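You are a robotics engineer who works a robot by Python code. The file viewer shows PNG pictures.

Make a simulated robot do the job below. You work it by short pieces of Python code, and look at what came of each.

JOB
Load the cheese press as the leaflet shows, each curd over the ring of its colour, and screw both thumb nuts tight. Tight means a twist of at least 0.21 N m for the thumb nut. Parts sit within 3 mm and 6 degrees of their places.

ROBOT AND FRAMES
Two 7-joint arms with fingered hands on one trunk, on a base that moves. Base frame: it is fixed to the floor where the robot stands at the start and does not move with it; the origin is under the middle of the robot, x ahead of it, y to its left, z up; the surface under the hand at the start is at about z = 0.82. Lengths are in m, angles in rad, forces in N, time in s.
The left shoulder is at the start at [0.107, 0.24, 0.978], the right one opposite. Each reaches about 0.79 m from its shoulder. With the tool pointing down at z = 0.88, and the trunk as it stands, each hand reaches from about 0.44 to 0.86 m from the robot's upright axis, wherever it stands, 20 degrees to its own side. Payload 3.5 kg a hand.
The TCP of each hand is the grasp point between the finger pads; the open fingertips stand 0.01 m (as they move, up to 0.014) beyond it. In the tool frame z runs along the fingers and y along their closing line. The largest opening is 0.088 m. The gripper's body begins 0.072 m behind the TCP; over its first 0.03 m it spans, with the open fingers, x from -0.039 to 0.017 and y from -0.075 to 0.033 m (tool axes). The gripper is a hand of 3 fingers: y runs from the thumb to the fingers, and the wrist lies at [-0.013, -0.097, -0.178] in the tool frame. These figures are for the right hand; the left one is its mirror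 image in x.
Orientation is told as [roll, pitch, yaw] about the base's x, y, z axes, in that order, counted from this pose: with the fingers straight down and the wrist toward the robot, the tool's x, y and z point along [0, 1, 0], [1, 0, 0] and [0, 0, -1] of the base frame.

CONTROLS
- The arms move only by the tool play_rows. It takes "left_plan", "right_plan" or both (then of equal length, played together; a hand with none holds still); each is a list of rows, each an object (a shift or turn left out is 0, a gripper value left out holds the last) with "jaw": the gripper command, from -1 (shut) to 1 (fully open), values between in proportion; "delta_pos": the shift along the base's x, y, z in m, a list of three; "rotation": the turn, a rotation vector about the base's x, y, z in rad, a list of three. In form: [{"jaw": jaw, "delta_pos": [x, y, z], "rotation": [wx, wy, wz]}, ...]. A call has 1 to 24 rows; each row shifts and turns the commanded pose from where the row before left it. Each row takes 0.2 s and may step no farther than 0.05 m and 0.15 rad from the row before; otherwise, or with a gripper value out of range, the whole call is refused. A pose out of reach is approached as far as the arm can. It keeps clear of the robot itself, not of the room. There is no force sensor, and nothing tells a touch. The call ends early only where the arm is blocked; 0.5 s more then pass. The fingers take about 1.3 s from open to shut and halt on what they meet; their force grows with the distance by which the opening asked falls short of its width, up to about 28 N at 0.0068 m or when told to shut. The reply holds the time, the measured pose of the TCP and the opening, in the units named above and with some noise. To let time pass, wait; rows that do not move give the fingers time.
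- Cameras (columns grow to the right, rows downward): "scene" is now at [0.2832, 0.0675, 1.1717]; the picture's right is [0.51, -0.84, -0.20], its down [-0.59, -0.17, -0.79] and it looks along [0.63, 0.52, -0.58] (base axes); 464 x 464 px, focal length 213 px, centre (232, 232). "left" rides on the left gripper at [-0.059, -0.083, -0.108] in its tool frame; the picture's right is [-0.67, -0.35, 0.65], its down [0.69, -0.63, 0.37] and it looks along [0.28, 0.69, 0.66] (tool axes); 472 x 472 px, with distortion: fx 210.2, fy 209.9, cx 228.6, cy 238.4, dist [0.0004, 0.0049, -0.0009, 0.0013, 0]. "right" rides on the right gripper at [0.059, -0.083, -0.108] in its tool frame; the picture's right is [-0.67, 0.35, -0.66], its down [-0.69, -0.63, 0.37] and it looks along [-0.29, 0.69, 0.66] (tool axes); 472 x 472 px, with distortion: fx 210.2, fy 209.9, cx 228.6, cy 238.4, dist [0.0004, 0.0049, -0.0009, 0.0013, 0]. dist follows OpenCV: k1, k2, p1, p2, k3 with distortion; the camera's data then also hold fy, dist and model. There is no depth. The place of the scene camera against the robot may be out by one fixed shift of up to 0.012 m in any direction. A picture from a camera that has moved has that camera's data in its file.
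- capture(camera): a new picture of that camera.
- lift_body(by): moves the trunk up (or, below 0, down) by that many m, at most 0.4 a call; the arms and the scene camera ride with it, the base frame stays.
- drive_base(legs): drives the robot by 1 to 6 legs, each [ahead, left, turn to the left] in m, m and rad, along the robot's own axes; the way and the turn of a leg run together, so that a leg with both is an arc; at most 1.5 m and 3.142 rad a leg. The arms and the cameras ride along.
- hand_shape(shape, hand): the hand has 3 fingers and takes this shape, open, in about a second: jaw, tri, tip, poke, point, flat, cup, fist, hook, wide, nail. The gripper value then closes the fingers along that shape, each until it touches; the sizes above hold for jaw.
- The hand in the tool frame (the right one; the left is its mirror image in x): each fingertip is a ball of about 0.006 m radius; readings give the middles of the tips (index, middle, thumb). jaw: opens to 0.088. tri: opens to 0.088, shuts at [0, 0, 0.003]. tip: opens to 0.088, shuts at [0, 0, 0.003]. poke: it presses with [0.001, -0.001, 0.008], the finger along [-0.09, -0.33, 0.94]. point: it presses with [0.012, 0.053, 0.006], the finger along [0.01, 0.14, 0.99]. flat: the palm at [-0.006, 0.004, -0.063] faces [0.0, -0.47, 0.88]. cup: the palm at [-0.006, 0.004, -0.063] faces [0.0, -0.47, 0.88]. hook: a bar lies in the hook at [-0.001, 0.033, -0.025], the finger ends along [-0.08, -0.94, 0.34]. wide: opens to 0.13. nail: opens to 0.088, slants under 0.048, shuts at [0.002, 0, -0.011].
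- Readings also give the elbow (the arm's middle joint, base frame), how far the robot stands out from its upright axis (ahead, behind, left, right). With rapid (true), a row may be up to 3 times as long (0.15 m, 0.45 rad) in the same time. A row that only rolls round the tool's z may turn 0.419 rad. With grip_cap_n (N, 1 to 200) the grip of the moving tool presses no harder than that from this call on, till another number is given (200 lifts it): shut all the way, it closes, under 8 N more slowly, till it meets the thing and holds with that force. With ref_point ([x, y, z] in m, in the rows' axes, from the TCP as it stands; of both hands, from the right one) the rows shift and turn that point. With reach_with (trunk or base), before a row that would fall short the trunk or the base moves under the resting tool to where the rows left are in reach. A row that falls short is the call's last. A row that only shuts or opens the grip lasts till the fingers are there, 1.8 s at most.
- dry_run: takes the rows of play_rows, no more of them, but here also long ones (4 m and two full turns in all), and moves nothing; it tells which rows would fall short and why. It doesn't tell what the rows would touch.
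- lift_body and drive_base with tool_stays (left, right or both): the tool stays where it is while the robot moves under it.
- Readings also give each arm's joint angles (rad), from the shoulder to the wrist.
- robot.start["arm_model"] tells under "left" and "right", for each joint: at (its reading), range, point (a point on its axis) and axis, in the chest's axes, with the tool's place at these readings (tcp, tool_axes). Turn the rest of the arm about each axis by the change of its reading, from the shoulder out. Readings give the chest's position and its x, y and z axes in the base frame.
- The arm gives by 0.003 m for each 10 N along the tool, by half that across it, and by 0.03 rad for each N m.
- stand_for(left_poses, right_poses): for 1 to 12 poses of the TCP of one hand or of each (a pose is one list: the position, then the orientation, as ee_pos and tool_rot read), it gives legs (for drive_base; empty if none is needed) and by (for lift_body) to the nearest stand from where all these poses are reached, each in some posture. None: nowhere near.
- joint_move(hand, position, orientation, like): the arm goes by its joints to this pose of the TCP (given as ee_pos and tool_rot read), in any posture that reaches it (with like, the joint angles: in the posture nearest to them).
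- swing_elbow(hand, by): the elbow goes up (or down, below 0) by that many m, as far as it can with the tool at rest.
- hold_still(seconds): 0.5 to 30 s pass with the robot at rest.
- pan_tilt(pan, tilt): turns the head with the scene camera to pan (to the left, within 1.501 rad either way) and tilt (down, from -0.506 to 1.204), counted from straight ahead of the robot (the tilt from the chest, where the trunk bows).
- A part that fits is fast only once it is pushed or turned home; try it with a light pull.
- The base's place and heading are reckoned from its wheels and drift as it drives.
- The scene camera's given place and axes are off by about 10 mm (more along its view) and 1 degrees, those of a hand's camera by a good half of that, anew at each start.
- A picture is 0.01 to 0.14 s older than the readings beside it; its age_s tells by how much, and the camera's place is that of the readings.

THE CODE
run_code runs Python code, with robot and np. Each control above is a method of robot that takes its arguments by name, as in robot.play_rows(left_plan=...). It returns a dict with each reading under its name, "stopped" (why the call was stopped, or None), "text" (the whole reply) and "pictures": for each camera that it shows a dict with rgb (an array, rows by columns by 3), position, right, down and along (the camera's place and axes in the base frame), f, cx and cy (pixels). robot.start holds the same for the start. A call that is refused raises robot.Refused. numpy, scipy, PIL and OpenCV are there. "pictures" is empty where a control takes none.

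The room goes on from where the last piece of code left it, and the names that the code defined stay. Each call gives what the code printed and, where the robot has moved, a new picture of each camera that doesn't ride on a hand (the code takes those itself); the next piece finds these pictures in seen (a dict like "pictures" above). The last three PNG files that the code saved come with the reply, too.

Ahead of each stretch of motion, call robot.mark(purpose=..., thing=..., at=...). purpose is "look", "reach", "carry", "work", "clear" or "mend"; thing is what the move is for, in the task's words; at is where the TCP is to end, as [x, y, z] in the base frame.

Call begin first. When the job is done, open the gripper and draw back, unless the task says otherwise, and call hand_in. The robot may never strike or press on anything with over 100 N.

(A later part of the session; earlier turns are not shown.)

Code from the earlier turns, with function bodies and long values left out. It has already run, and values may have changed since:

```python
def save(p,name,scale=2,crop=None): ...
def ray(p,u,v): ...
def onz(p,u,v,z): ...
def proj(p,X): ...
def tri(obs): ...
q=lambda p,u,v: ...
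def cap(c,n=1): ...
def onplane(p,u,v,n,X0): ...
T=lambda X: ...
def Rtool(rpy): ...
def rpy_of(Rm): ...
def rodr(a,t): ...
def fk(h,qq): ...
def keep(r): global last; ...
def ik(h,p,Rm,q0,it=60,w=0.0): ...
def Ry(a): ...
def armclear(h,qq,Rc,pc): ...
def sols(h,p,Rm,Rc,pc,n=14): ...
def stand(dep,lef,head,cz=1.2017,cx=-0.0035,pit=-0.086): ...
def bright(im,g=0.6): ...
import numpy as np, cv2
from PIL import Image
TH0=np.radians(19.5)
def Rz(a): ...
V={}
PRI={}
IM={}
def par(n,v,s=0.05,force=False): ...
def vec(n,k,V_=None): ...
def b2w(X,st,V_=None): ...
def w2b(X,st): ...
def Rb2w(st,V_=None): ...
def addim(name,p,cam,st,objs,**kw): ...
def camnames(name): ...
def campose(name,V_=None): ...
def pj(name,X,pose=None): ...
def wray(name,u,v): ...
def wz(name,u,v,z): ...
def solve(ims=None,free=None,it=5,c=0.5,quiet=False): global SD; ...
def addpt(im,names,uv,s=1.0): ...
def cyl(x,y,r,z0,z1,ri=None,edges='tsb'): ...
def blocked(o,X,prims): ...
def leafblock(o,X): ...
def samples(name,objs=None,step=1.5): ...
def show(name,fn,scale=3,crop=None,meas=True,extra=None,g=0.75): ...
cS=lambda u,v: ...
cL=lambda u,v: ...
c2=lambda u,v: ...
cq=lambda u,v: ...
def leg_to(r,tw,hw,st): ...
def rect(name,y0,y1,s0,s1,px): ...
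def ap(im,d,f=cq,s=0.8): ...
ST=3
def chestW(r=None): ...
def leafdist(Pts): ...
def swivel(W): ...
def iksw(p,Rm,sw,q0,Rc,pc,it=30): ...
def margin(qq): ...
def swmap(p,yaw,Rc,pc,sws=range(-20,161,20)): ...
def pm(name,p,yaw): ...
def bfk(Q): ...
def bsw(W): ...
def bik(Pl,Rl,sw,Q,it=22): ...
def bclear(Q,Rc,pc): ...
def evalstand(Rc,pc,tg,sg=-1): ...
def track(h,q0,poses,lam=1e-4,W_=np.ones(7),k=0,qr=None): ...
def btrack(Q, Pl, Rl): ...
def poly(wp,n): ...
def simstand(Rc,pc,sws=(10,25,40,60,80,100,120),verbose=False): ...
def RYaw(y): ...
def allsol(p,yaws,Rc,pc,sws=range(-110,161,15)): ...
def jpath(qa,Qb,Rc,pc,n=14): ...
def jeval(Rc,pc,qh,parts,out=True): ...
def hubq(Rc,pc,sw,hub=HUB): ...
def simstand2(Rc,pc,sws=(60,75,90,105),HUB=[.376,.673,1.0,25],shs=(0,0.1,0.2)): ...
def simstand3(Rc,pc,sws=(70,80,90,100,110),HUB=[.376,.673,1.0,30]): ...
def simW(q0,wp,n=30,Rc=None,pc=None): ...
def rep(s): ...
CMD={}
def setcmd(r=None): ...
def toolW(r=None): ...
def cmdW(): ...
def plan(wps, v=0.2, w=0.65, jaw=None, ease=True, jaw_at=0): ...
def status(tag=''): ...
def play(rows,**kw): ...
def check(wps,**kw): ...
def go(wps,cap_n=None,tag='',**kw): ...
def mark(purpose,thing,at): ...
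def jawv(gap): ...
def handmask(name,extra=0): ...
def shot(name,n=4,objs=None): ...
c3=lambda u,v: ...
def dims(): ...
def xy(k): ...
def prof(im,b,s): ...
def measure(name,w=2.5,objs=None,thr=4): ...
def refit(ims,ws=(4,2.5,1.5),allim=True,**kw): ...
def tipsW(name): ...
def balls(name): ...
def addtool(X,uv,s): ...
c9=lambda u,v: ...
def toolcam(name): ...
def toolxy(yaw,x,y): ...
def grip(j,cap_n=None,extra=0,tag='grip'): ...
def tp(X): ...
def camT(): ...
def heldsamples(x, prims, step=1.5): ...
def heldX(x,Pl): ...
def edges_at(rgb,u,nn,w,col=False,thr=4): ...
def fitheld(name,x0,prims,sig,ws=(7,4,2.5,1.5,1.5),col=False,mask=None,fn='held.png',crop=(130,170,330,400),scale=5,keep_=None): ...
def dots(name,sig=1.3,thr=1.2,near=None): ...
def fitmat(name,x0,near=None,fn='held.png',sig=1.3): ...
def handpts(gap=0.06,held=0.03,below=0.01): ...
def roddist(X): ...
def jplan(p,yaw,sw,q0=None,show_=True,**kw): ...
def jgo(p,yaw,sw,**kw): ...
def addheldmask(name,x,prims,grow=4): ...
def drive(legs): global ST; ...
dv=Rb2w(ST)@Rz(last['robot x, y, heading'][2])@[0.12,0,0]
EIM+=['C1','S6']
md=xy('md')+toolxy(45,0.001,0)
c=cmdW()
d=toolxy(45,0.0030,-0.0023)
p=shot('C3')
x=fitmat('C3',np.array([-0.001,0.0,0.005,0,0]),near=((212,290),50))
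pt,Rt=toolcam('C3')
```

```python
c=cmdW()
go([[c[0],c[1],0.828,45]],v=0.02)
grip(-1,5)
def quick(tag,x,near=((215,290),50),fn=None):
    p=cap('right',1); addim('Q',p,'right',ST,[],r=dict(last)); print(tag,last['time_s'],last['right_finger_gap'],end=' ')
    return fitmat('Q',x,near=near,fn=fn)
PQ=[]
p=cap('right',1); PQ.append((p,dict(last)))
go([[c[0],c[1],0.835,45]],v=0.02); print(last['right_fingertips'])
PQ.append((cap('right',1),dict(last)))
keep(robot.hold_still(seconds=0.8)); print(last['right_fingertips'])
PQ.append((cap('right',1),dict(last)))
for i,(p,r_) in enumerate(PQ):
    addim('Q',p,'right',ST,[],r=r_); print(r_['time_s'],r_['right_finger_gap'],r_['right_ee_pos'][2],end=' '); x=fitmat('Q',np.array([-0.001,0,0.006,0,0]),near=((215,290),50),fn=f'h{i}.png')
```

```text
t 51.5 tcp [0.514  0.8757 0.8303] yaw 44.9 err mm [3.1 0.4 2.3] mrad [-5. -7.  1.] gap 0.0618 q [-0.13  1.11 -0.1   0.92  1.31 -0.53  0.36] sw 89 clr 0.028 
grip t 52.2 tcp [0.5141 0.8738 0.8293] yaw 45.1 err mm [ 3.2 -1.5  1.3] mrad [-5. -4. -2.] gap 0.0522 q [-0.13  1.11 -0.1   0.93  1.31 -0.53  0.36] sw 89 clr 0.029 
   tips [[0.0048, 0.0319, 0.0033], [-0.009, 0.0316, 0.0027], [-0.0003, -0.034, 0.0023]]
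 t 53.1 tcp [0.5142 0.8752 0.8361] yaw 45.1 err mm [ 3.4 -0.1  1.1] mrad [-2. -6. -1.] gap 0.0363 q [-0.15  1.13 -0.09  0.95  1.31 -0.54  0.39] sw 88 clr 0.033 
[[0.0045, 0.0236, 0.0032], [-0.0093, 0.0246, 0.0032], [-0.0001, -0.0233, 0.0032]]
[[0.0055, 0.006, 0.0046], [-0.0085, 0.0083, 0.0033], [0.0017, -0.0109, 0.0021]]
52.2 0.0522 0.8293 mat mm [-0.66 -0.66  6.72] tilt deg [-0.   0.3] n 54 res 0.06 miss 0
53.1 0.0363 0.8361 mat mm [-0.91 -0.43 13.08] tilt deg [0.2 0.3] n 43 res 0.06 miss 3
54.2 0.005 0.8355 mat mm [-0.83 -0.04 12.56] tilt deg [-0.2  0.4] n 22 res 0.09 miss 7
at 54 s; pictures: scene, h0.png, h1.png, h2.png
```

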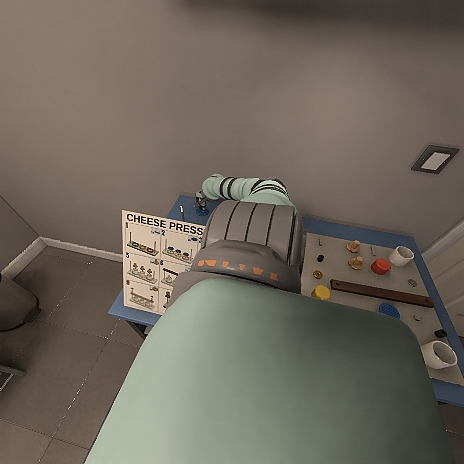

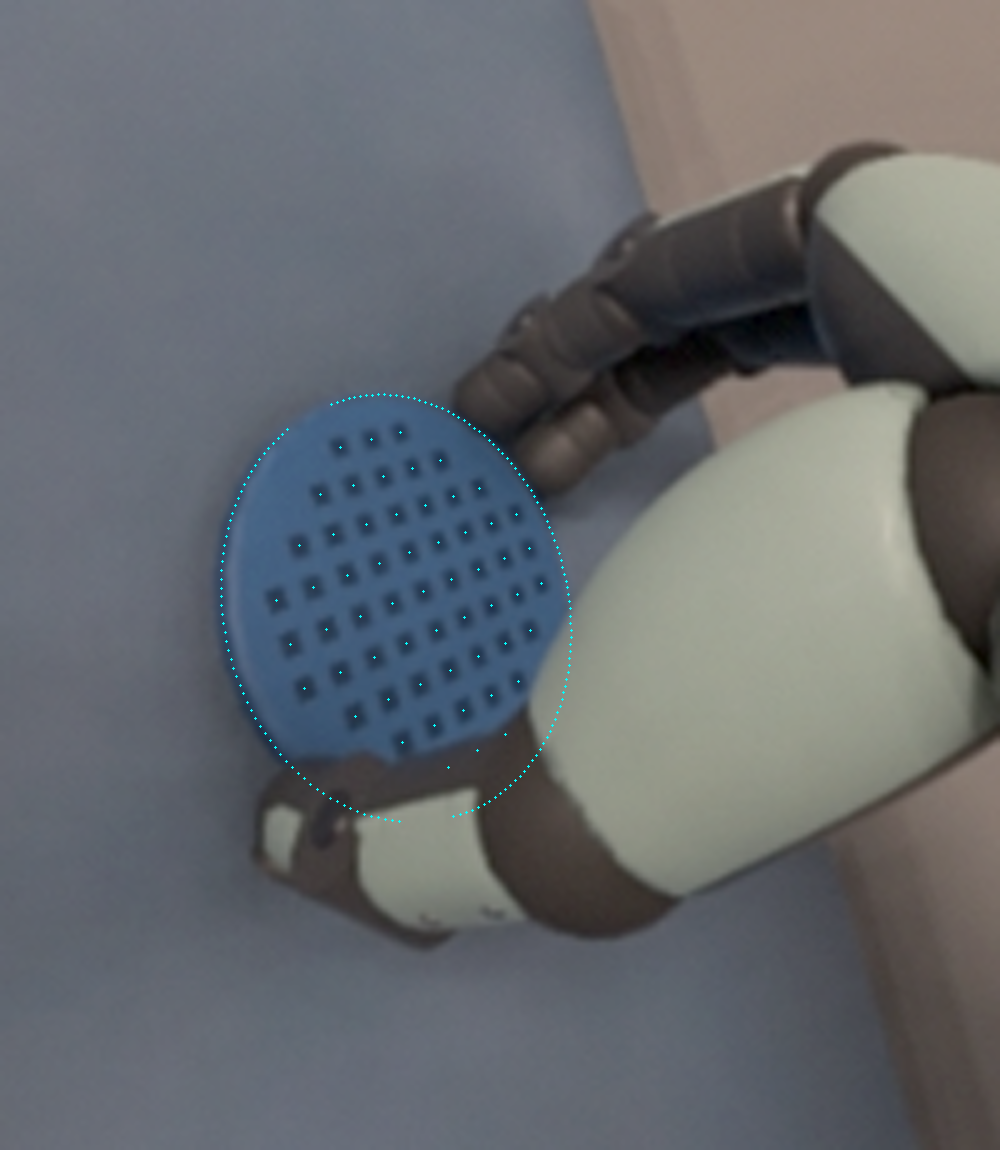

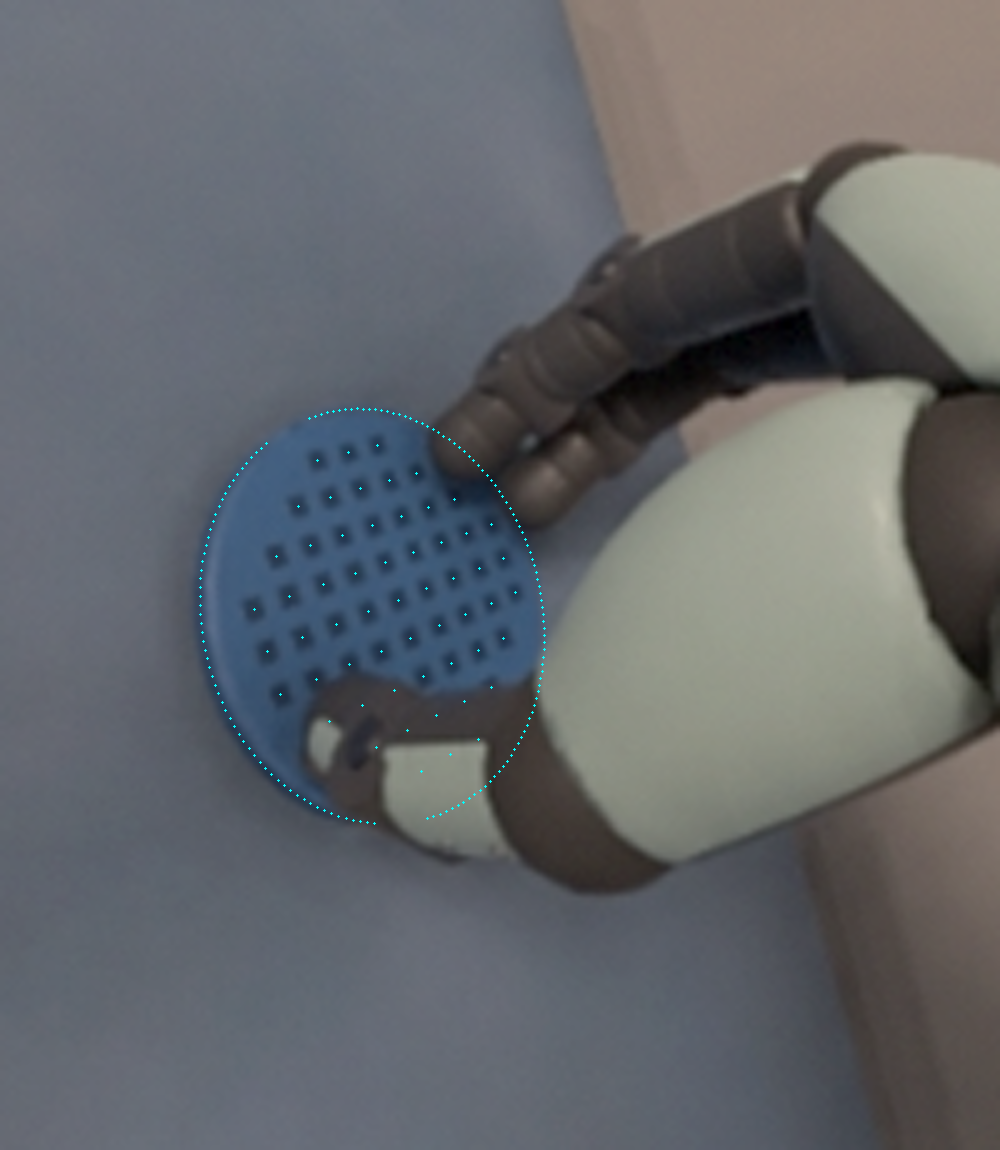

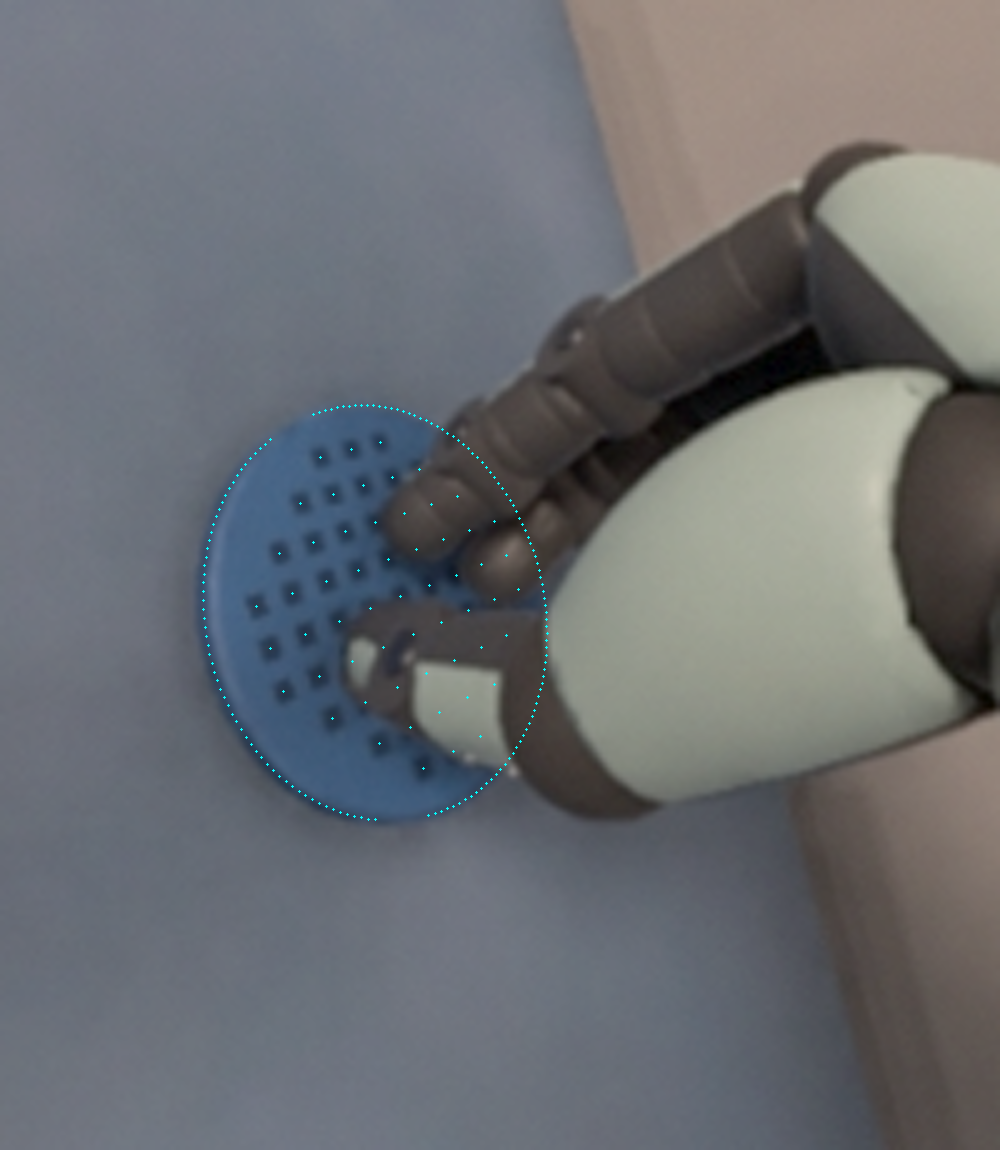

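```python
c=cmdW()
go([[c[0],c[1],0.848,45]],v=0.06)
r=keep(robot.hand_shape(shape='nail',hand='right')); print(r['right_fingertips'],r['right_finger_gap'])
grip(jawv(0.064),10)
p=shot('C4'); show('C4','a.png',7,(140,190,320,380),extra=balls('C4'),meas=False,g=0.55)
for j in [0.3,0.1,0,-0.3,-1]:
    print(j,robot.dry_run(right_plan=[dict(jaw=j)])['text'])
```

```text
t 55.1 tcp [0.5129 0.8746 0.8486] yaw 45.1 err mm [ 2.  -0.7  0.6] mrad [-3. -7. -2.] gap 0.0 q [-0.18  1.15 -0.08  1.    1.3  -0.56  0.44] sw 87 clr 0.041 
[[-0.0001, 0.0471, 0.0034], [-0.0066, -0.0041, -0.0374], [0.0001, -0.0461, 0.0016]] 0.0803
grip t 57.3 tcp [0.5129 0.8746 0.8485] yaw 45.1 err mm [ 2.  -0.7  0.5] mrad [-5. -6. -1.] gap 0.0654 q [-0.18  1.15 -0.08  1.    1.3  -0.56  0.44] sw 87 clr 0.040 
   tips [[0.0004, 0.0269, -0.0009], [-0.0066, -0.0032, -0.0421], [0.0004, -0.0288, -0.0011]]
0.3 every row is in reach
right fingertips at the last pose, as now bent (base frame): [[0.666, 0.984, 0.85], [0.658, 0.953, 0.891], [0.64, 0.933, 0.85]]
0.1 every row is in reach
right fingertips at the last pose, as now bent (base frame): [[0.666, 0.984, 0.85], [0.658, 0.953, 0.891], [0.64, 0.933, 0.85]]
0 every row is in reach
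right fingertips at the last pose, as now bent (base frame): [[0.666, 0.984, 0.85], [0.658, 0.953, 0.891], [0.64, 0.933, 0.85]]
-0.3 every row is in reach
right fingertips at the last pose, as now bent (base frame): [[0.666, 0.984, 0.85], [0.658, 0.953, 0.891], [0.64, 0.933, 0.85]]
-1 every row is in reach
right fingertips at the last pose, as now bent (base frame): [[0.666, 0.984, 0.85], [0.658, 0.953, 0.891], [0.64, 0.933, 0.85]]
at 57 s; pictures: scene, a.png
```

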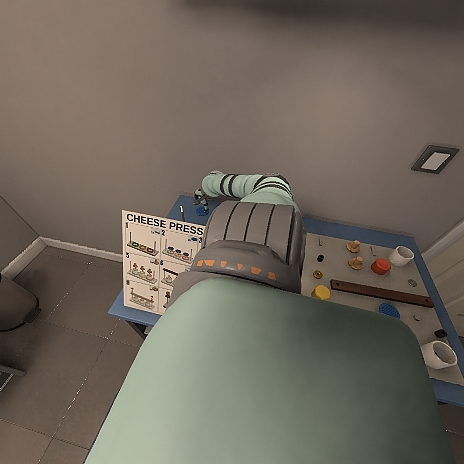

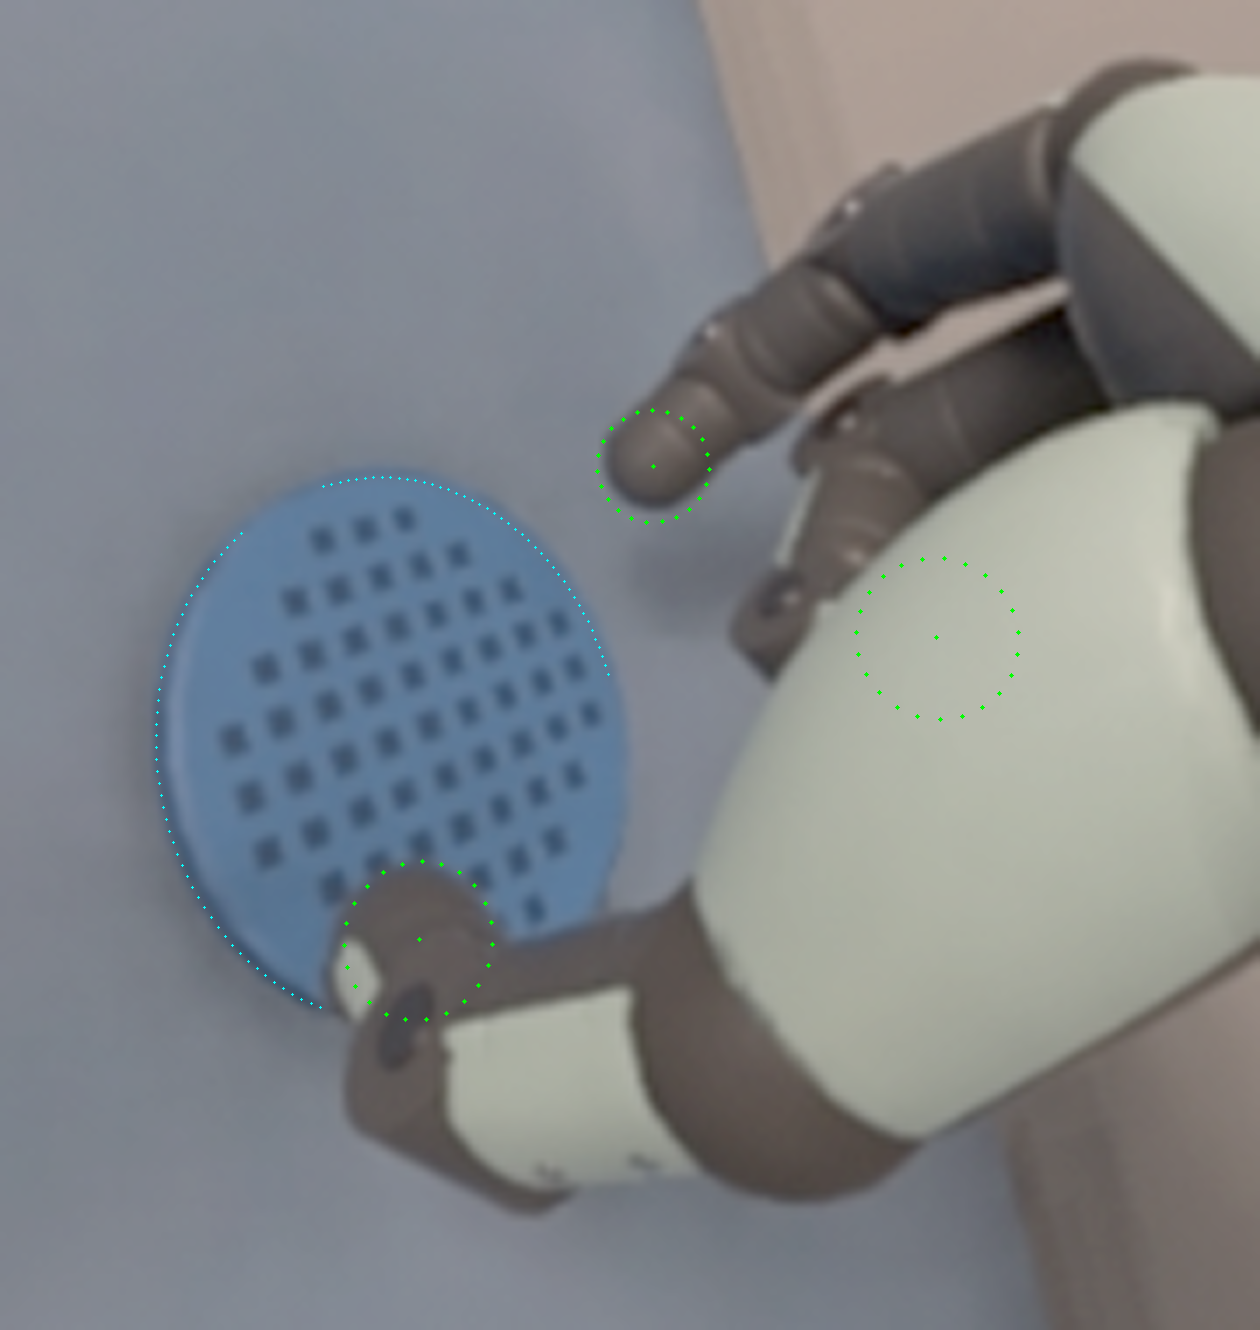

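```python
c=cmdW(); d=toolxy(45,-0.0011,-0.0003)
grip(0.68,10)
```

```text
grip t 58.1 tcp [0.5129 0.8746 0.8485] yaw 45.1 err mm [ 2.  -0.7  0.5] mrad [-5. -6. -1.] gap 0.0764 q [-0.18  1.15 -0.08  1.    1.3  -0.56  0.44] sw 87 clr 0.040 
   tips [[-0.0004, 0.0427, 0.0045], [-0.0068, -0.0025, -0.0396], [0.0, -0.0444, 0.0026]]
at 58 s; pictures: scene
```

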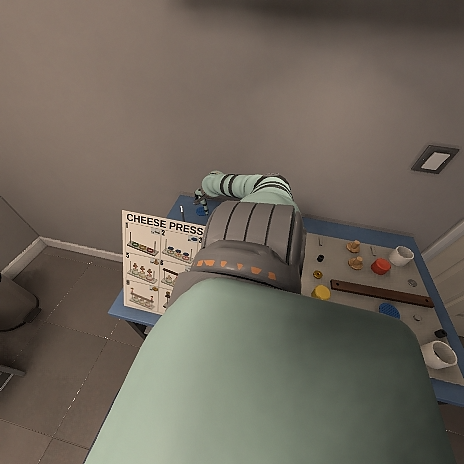

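```python
c=cmdW()
go([[c[0],c[1],0.838,45]],v=0.03,jaw=0.565); print(last['right_fingertips'])
p=shot('C5'); x=fitmat('C5',np.array([-0.001,0.0,0.015,0,0]),near=((205,292),50)); show('C5','a.png',7,(140,190,320,380),extra=balls('C5'),meas=False,g=0.55)
```

```text
t 59.0 tcp [0.5155 0.876  0.8374] yaw 45.1 err mm [ 4.6  0.7 -0.6] mrad [-5. -6. -1.] gap 0.0711 q [-0.15  1.13 -0.09  0.96  1.31 -0.55  0.39] sw 88 clr 0.034 
[[0.0, 0.0383, 0.0034], [-0.0068, -0.0025, -0.0396], [0.0002, -0.0383, 0.0025]]
mat mm [-0.95 -0.31 14.73] tilt deg [0.  0.4] n 54 res 0.05 miss 3
at 59 s; pictures: scene, held.png, a.png
```

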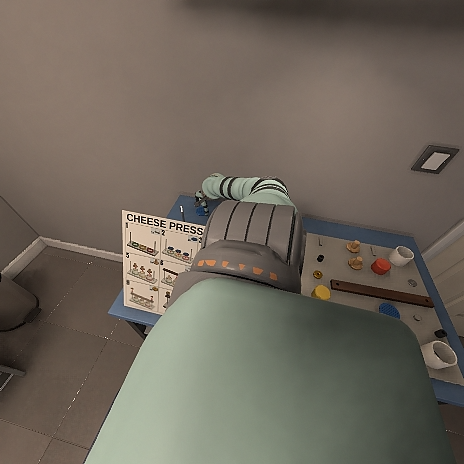

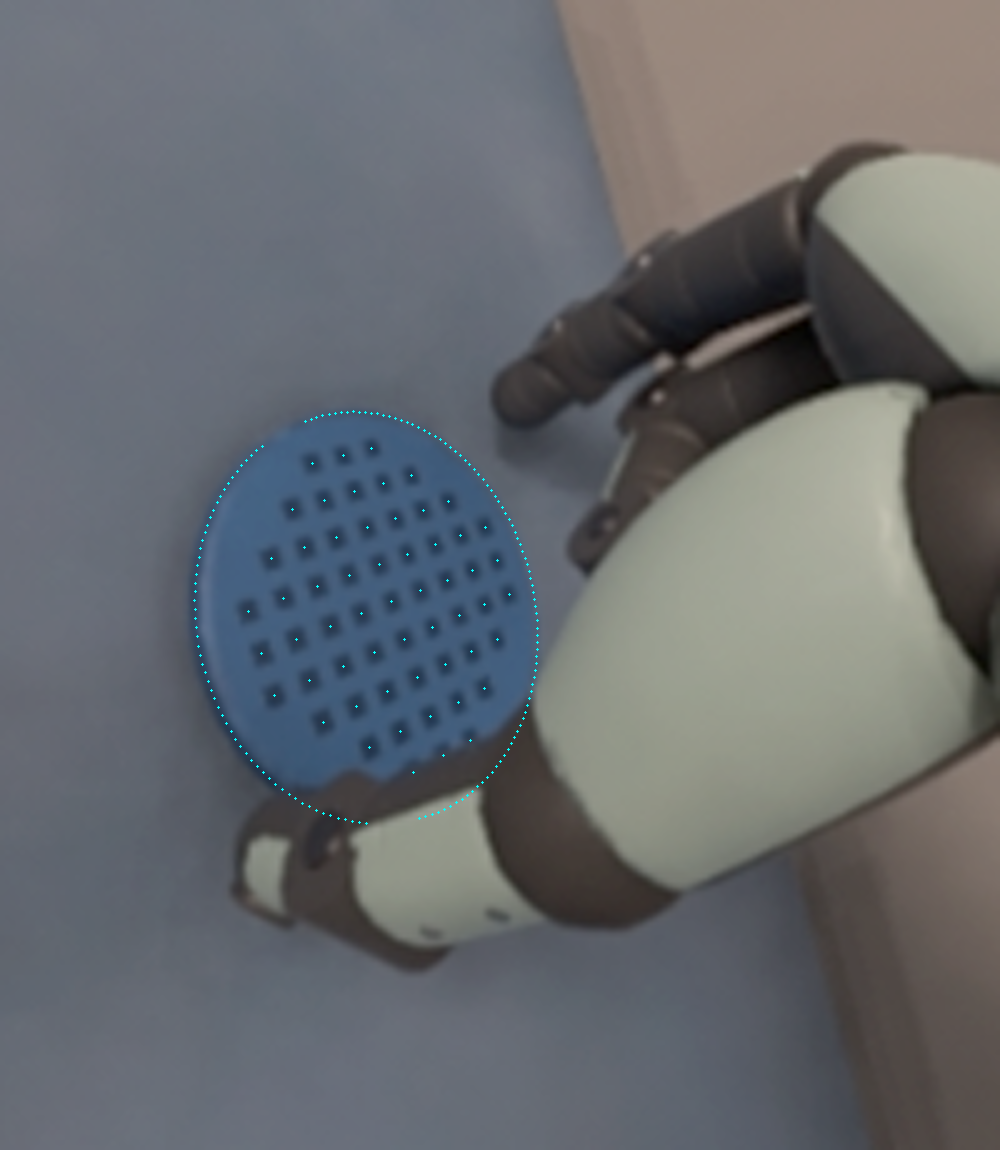

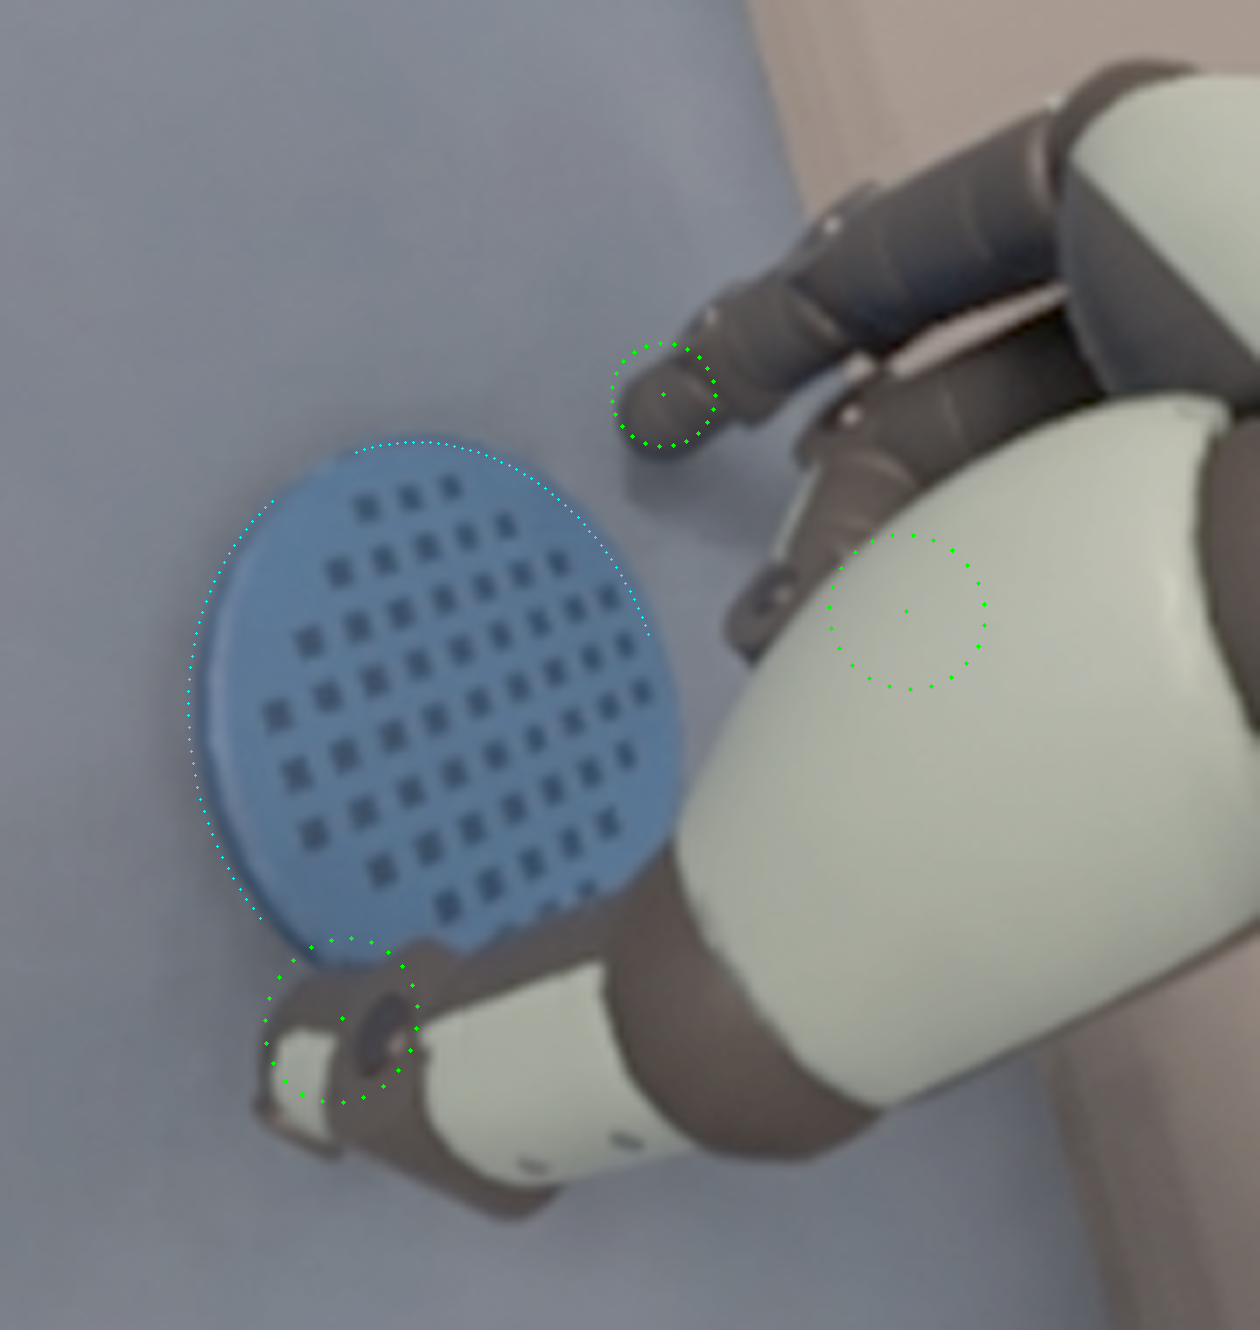

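```python
c=cmdW(); d=toolxy(45,-0.0008,0)
go([[c[0]+d[0],c[1]+d[1],0.8275,45]],v=0.025); print(last['right_fingertips'])
grip(-1,5)
p=shot('C6',2); x=fitmat('C6',np.array([0,0.0,0.006,0,0]),near=((215,290),50)); show('C6','a.png',7,(140,190,320,380),extra=balls('C6'),meas=False,g=0.55)
```

```text
t 60.2 tcp [0.5149 0.8744 0.8283] yaw 45.1 err mm [ 3.4 -0.3  0.8] mrad [-5. -6. -1.] gap 0.0694 q [-0.12  1.1  -0.1   0.91  1.33 -0.53  0.34] sw 89 clr 0.027 
[[0.0, 0.0395, 0.0008], [-0.0068, -0.0025, -0.0396], [-0.0005, -0.0411, 0.0011]]
grip t 63.5 tcp [0.5148 0.8742 0.8282] yaw 45.1 err mm [ 3.3 -0.5  0.7] mrad [-5. -6. -1.] gap 0.0 q [-0.12  1.1  -0.1   0.91  1.32 -0.53  0.34] sw 89 clr 0.027 
   tips [[0.0038, 0.0035, -0.009], [-0.0068, -0.0025, -0.0396], [0.0018, -0.0057, -0.0113]]
mat mm [-0.38  0.03  4.94] tilt deg [0.1 0.2] n 28 res 0.08 miss 2
at 64 s; pictures: scene, held.png, a.png
```

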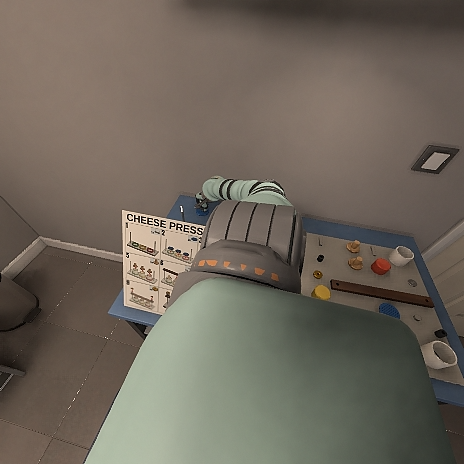

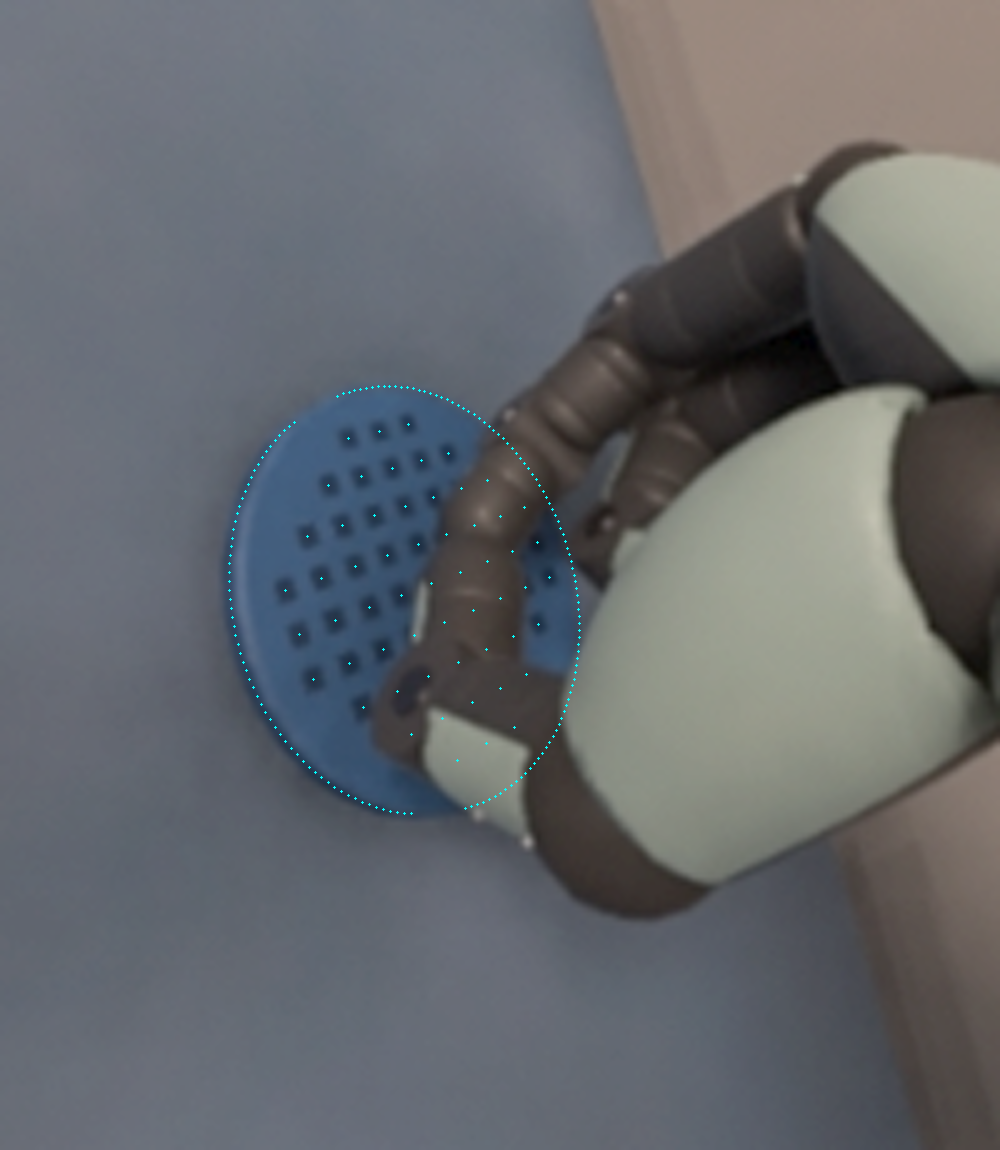

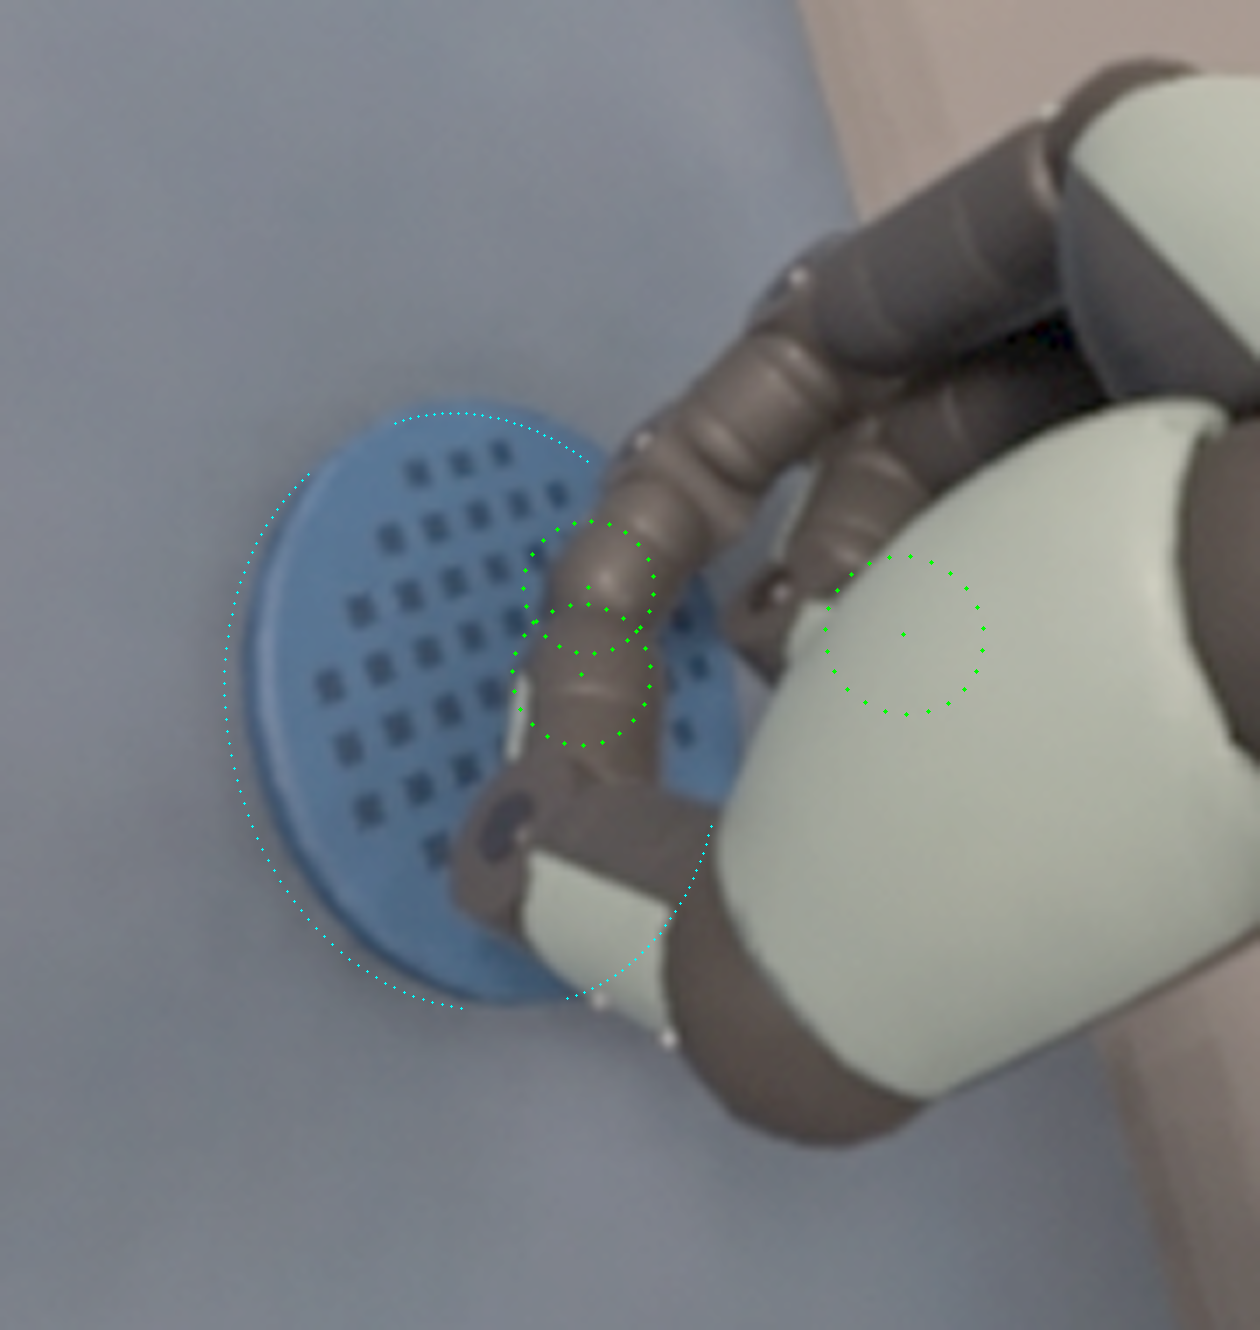

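```python
c=cmdW(); MC=c[:2].copy(); d=toolxy(45,-0.0004,0.013)
go([[*(MC+d*0.5),0.838,45],[*(MC+d),0.838,45]],v=0.03,jaw=0.44,cap_n=10); print(last['right_fingertips'])
go([[*(MC+d),0.8225,45]],v=0.025); print(last['right_fingertips'])
p=shot('C7',2); x=fitmat('C7',np.array([0,-0.013,0.0,0,0]),near=((215,300),55),fn=None); show('C7','a.png',7,(140,190,320,380),extra=balls('C7'),meas=False,g=0.55)
```

```text
t 64.8 tcp [0.5252 0.8824 0.8394] yaw 45.1 err mm [ 4.2 -1.2  1.4] mrad [-3. -6. -1.] gap 0.0632 q [-0.08  1.12 -0.1   0.87  1.38 -0.56  0.29] sw 91 clr 0.031 
[[0.0005, 0.0367, -0.002], [-0.0068, -0.0025, -0.0396], [-0.0002, -0.0382, -0.0023]]
 t 66.2 tcp [0.523  0.8839 0.8297] yaw 45.1 err mm [2.1 0.2 7.2] mrad [ 3. -7. -1.] gap 0.0633 q [-0.03  1.09 -0.1   0.8   1.4  -0.56  0.22] sw 93 clr 0.023 
[[0.0005, 0.0367, -0.002], [-0.0068, -0.0025, -0.0396], [-0.0015, -0.0386, -0.0021]]
mat mm [ -1.74 -12.69   6.56] tilt deg [-1.   0.6] n 51 res 0.05 miss 1
at 67 s; pictures: scene, a.png
```

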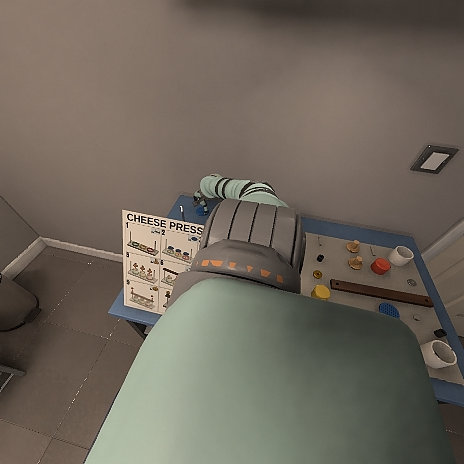

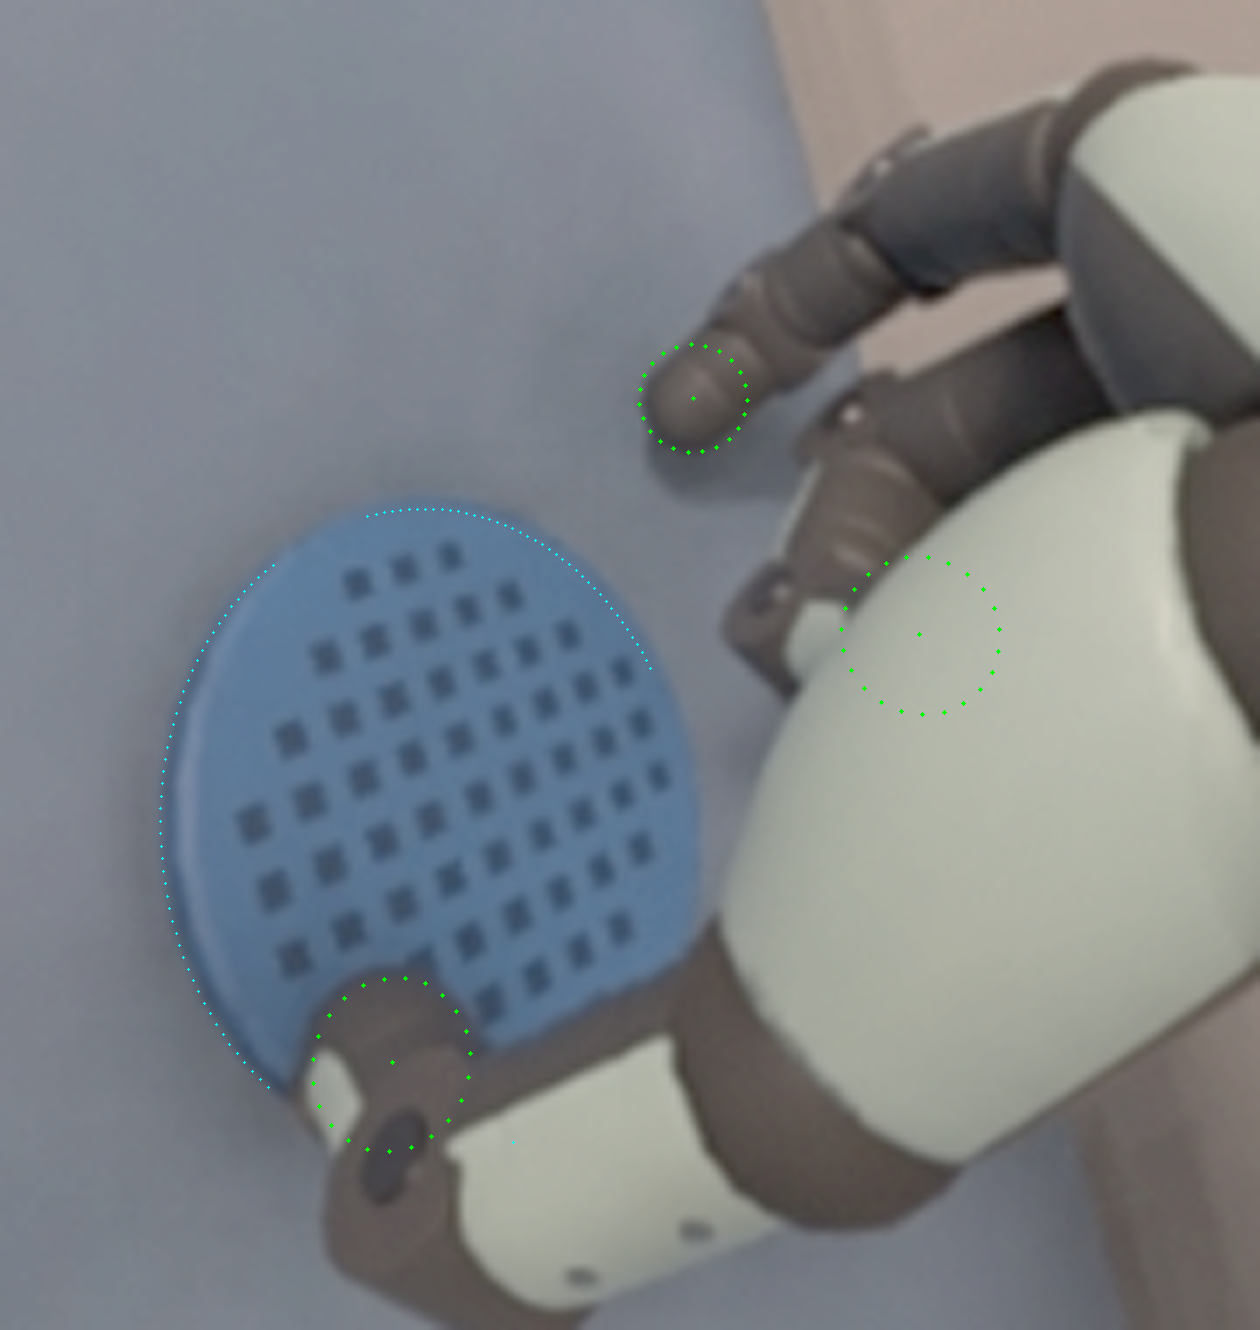

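```python
c=cmdW(); d=toolxy(45,-0.0014,-0.0118)
go([[c[0],c[1],0.835,45],[*(c[:2]+d),0.835,45],[*(c[:2]+d),0.824,45]],v=0.03); print(last['right_fingertips'])
p=shot('C8',2); x=fitmat('C8',np.array([0,0,0.003,0,0]),near=((215,290),55),fn=None); show('C8','a.png',7,(140,190,320,380),extra=balls('C8'),meas=False,g=0.55)
```

```text
t 69.0 tcp [0.5154 0.8736 0.8262] yaw 45.1 err mm [ 1.9 -0.7  2.2] mrad [-1. -6. -1.] gap 0.0636 q [-0.11  1.1  -0.1   0.89  1.34 -0.53  0.31] sw 89 clr 0.026 
[[0.0005, 0.0367, -0.002], [-0.0068, -0.0025, -0.0396], [0.0008, -0.0385, -0.0016]]
mat mm [ 1.46 -1.18  2.75] tilt deg [0.  0.4] n 57 res 0.06 miss 0
at 69 s; pictures: scene, a.png
```

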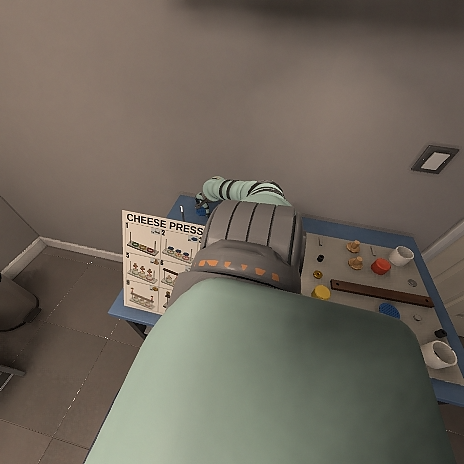

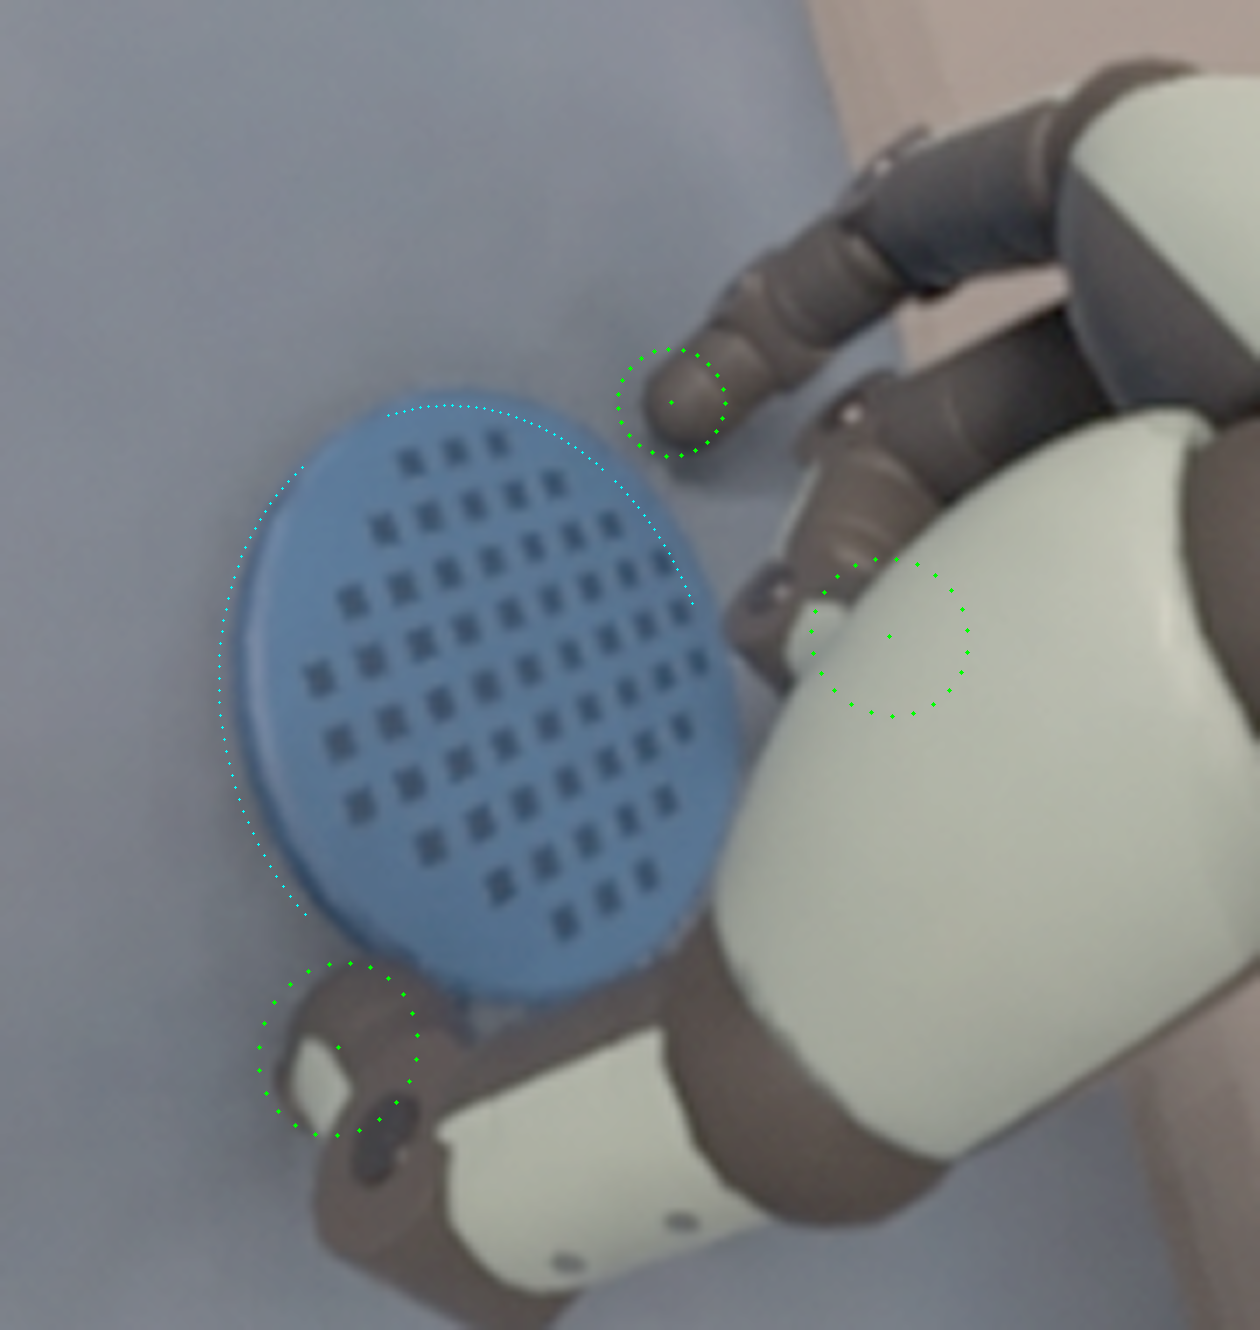

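```python
def showT(name,fn,crop=(140,190,320,380),scale=7,g=0.55,extra=None):
    rgb=IM[name]['p']['rgb']; im=cv2.resize(bright(rgb[crop[1]:crop[3],crop[0]:crop[2]],g),None,fx=scale,fy=scale,interpolation=cv2.INTER_CUBIC); f_=lambda u: tuple(int(a) for a in np.round((np.array(u)-crop[:2]+.5)*scale-.5))
    for a in tp(np.array(IM[name]['r']['right_fingertips'])): cv2.circle(im,f_(a),3,(0,255,0),-1)
    if extra is not None:
        for a in tp(extra): cv2.circle(im,f_(a),1,(0,255,255),-1)
    Image.fromarray(im).save(fn)
grip(-1,5)
p=shot('C9',2); showT('C9','a.png'); x=fitmat('C9',np.array([0,0,0.001,0,0]),near=((215,290),55),fn=None)
```

```text
grip t 72.1 tcp [0.5162 0.8733 0.826 ] yaw 45.1 err mm [ 2.6 -1.   2. ] mrad [-3. -5. -1.] gap 0.0 q [-0.11  1.1  -0.1   0.89  1.34 -0.52  0.31] sw 90 clr 0.025 
   tips [[0.0029, 0.0043, -0.0101], [-0.0068, -0.0025, -0.0396], [0.0018, -0.0053, -0.0109]]
mat mm [ 1.47 -1.03  2.33] tilt deg [-0.1  0.5] n 27 res 0.08 miss 3
at 72 s; pictures: scene, a.png
```

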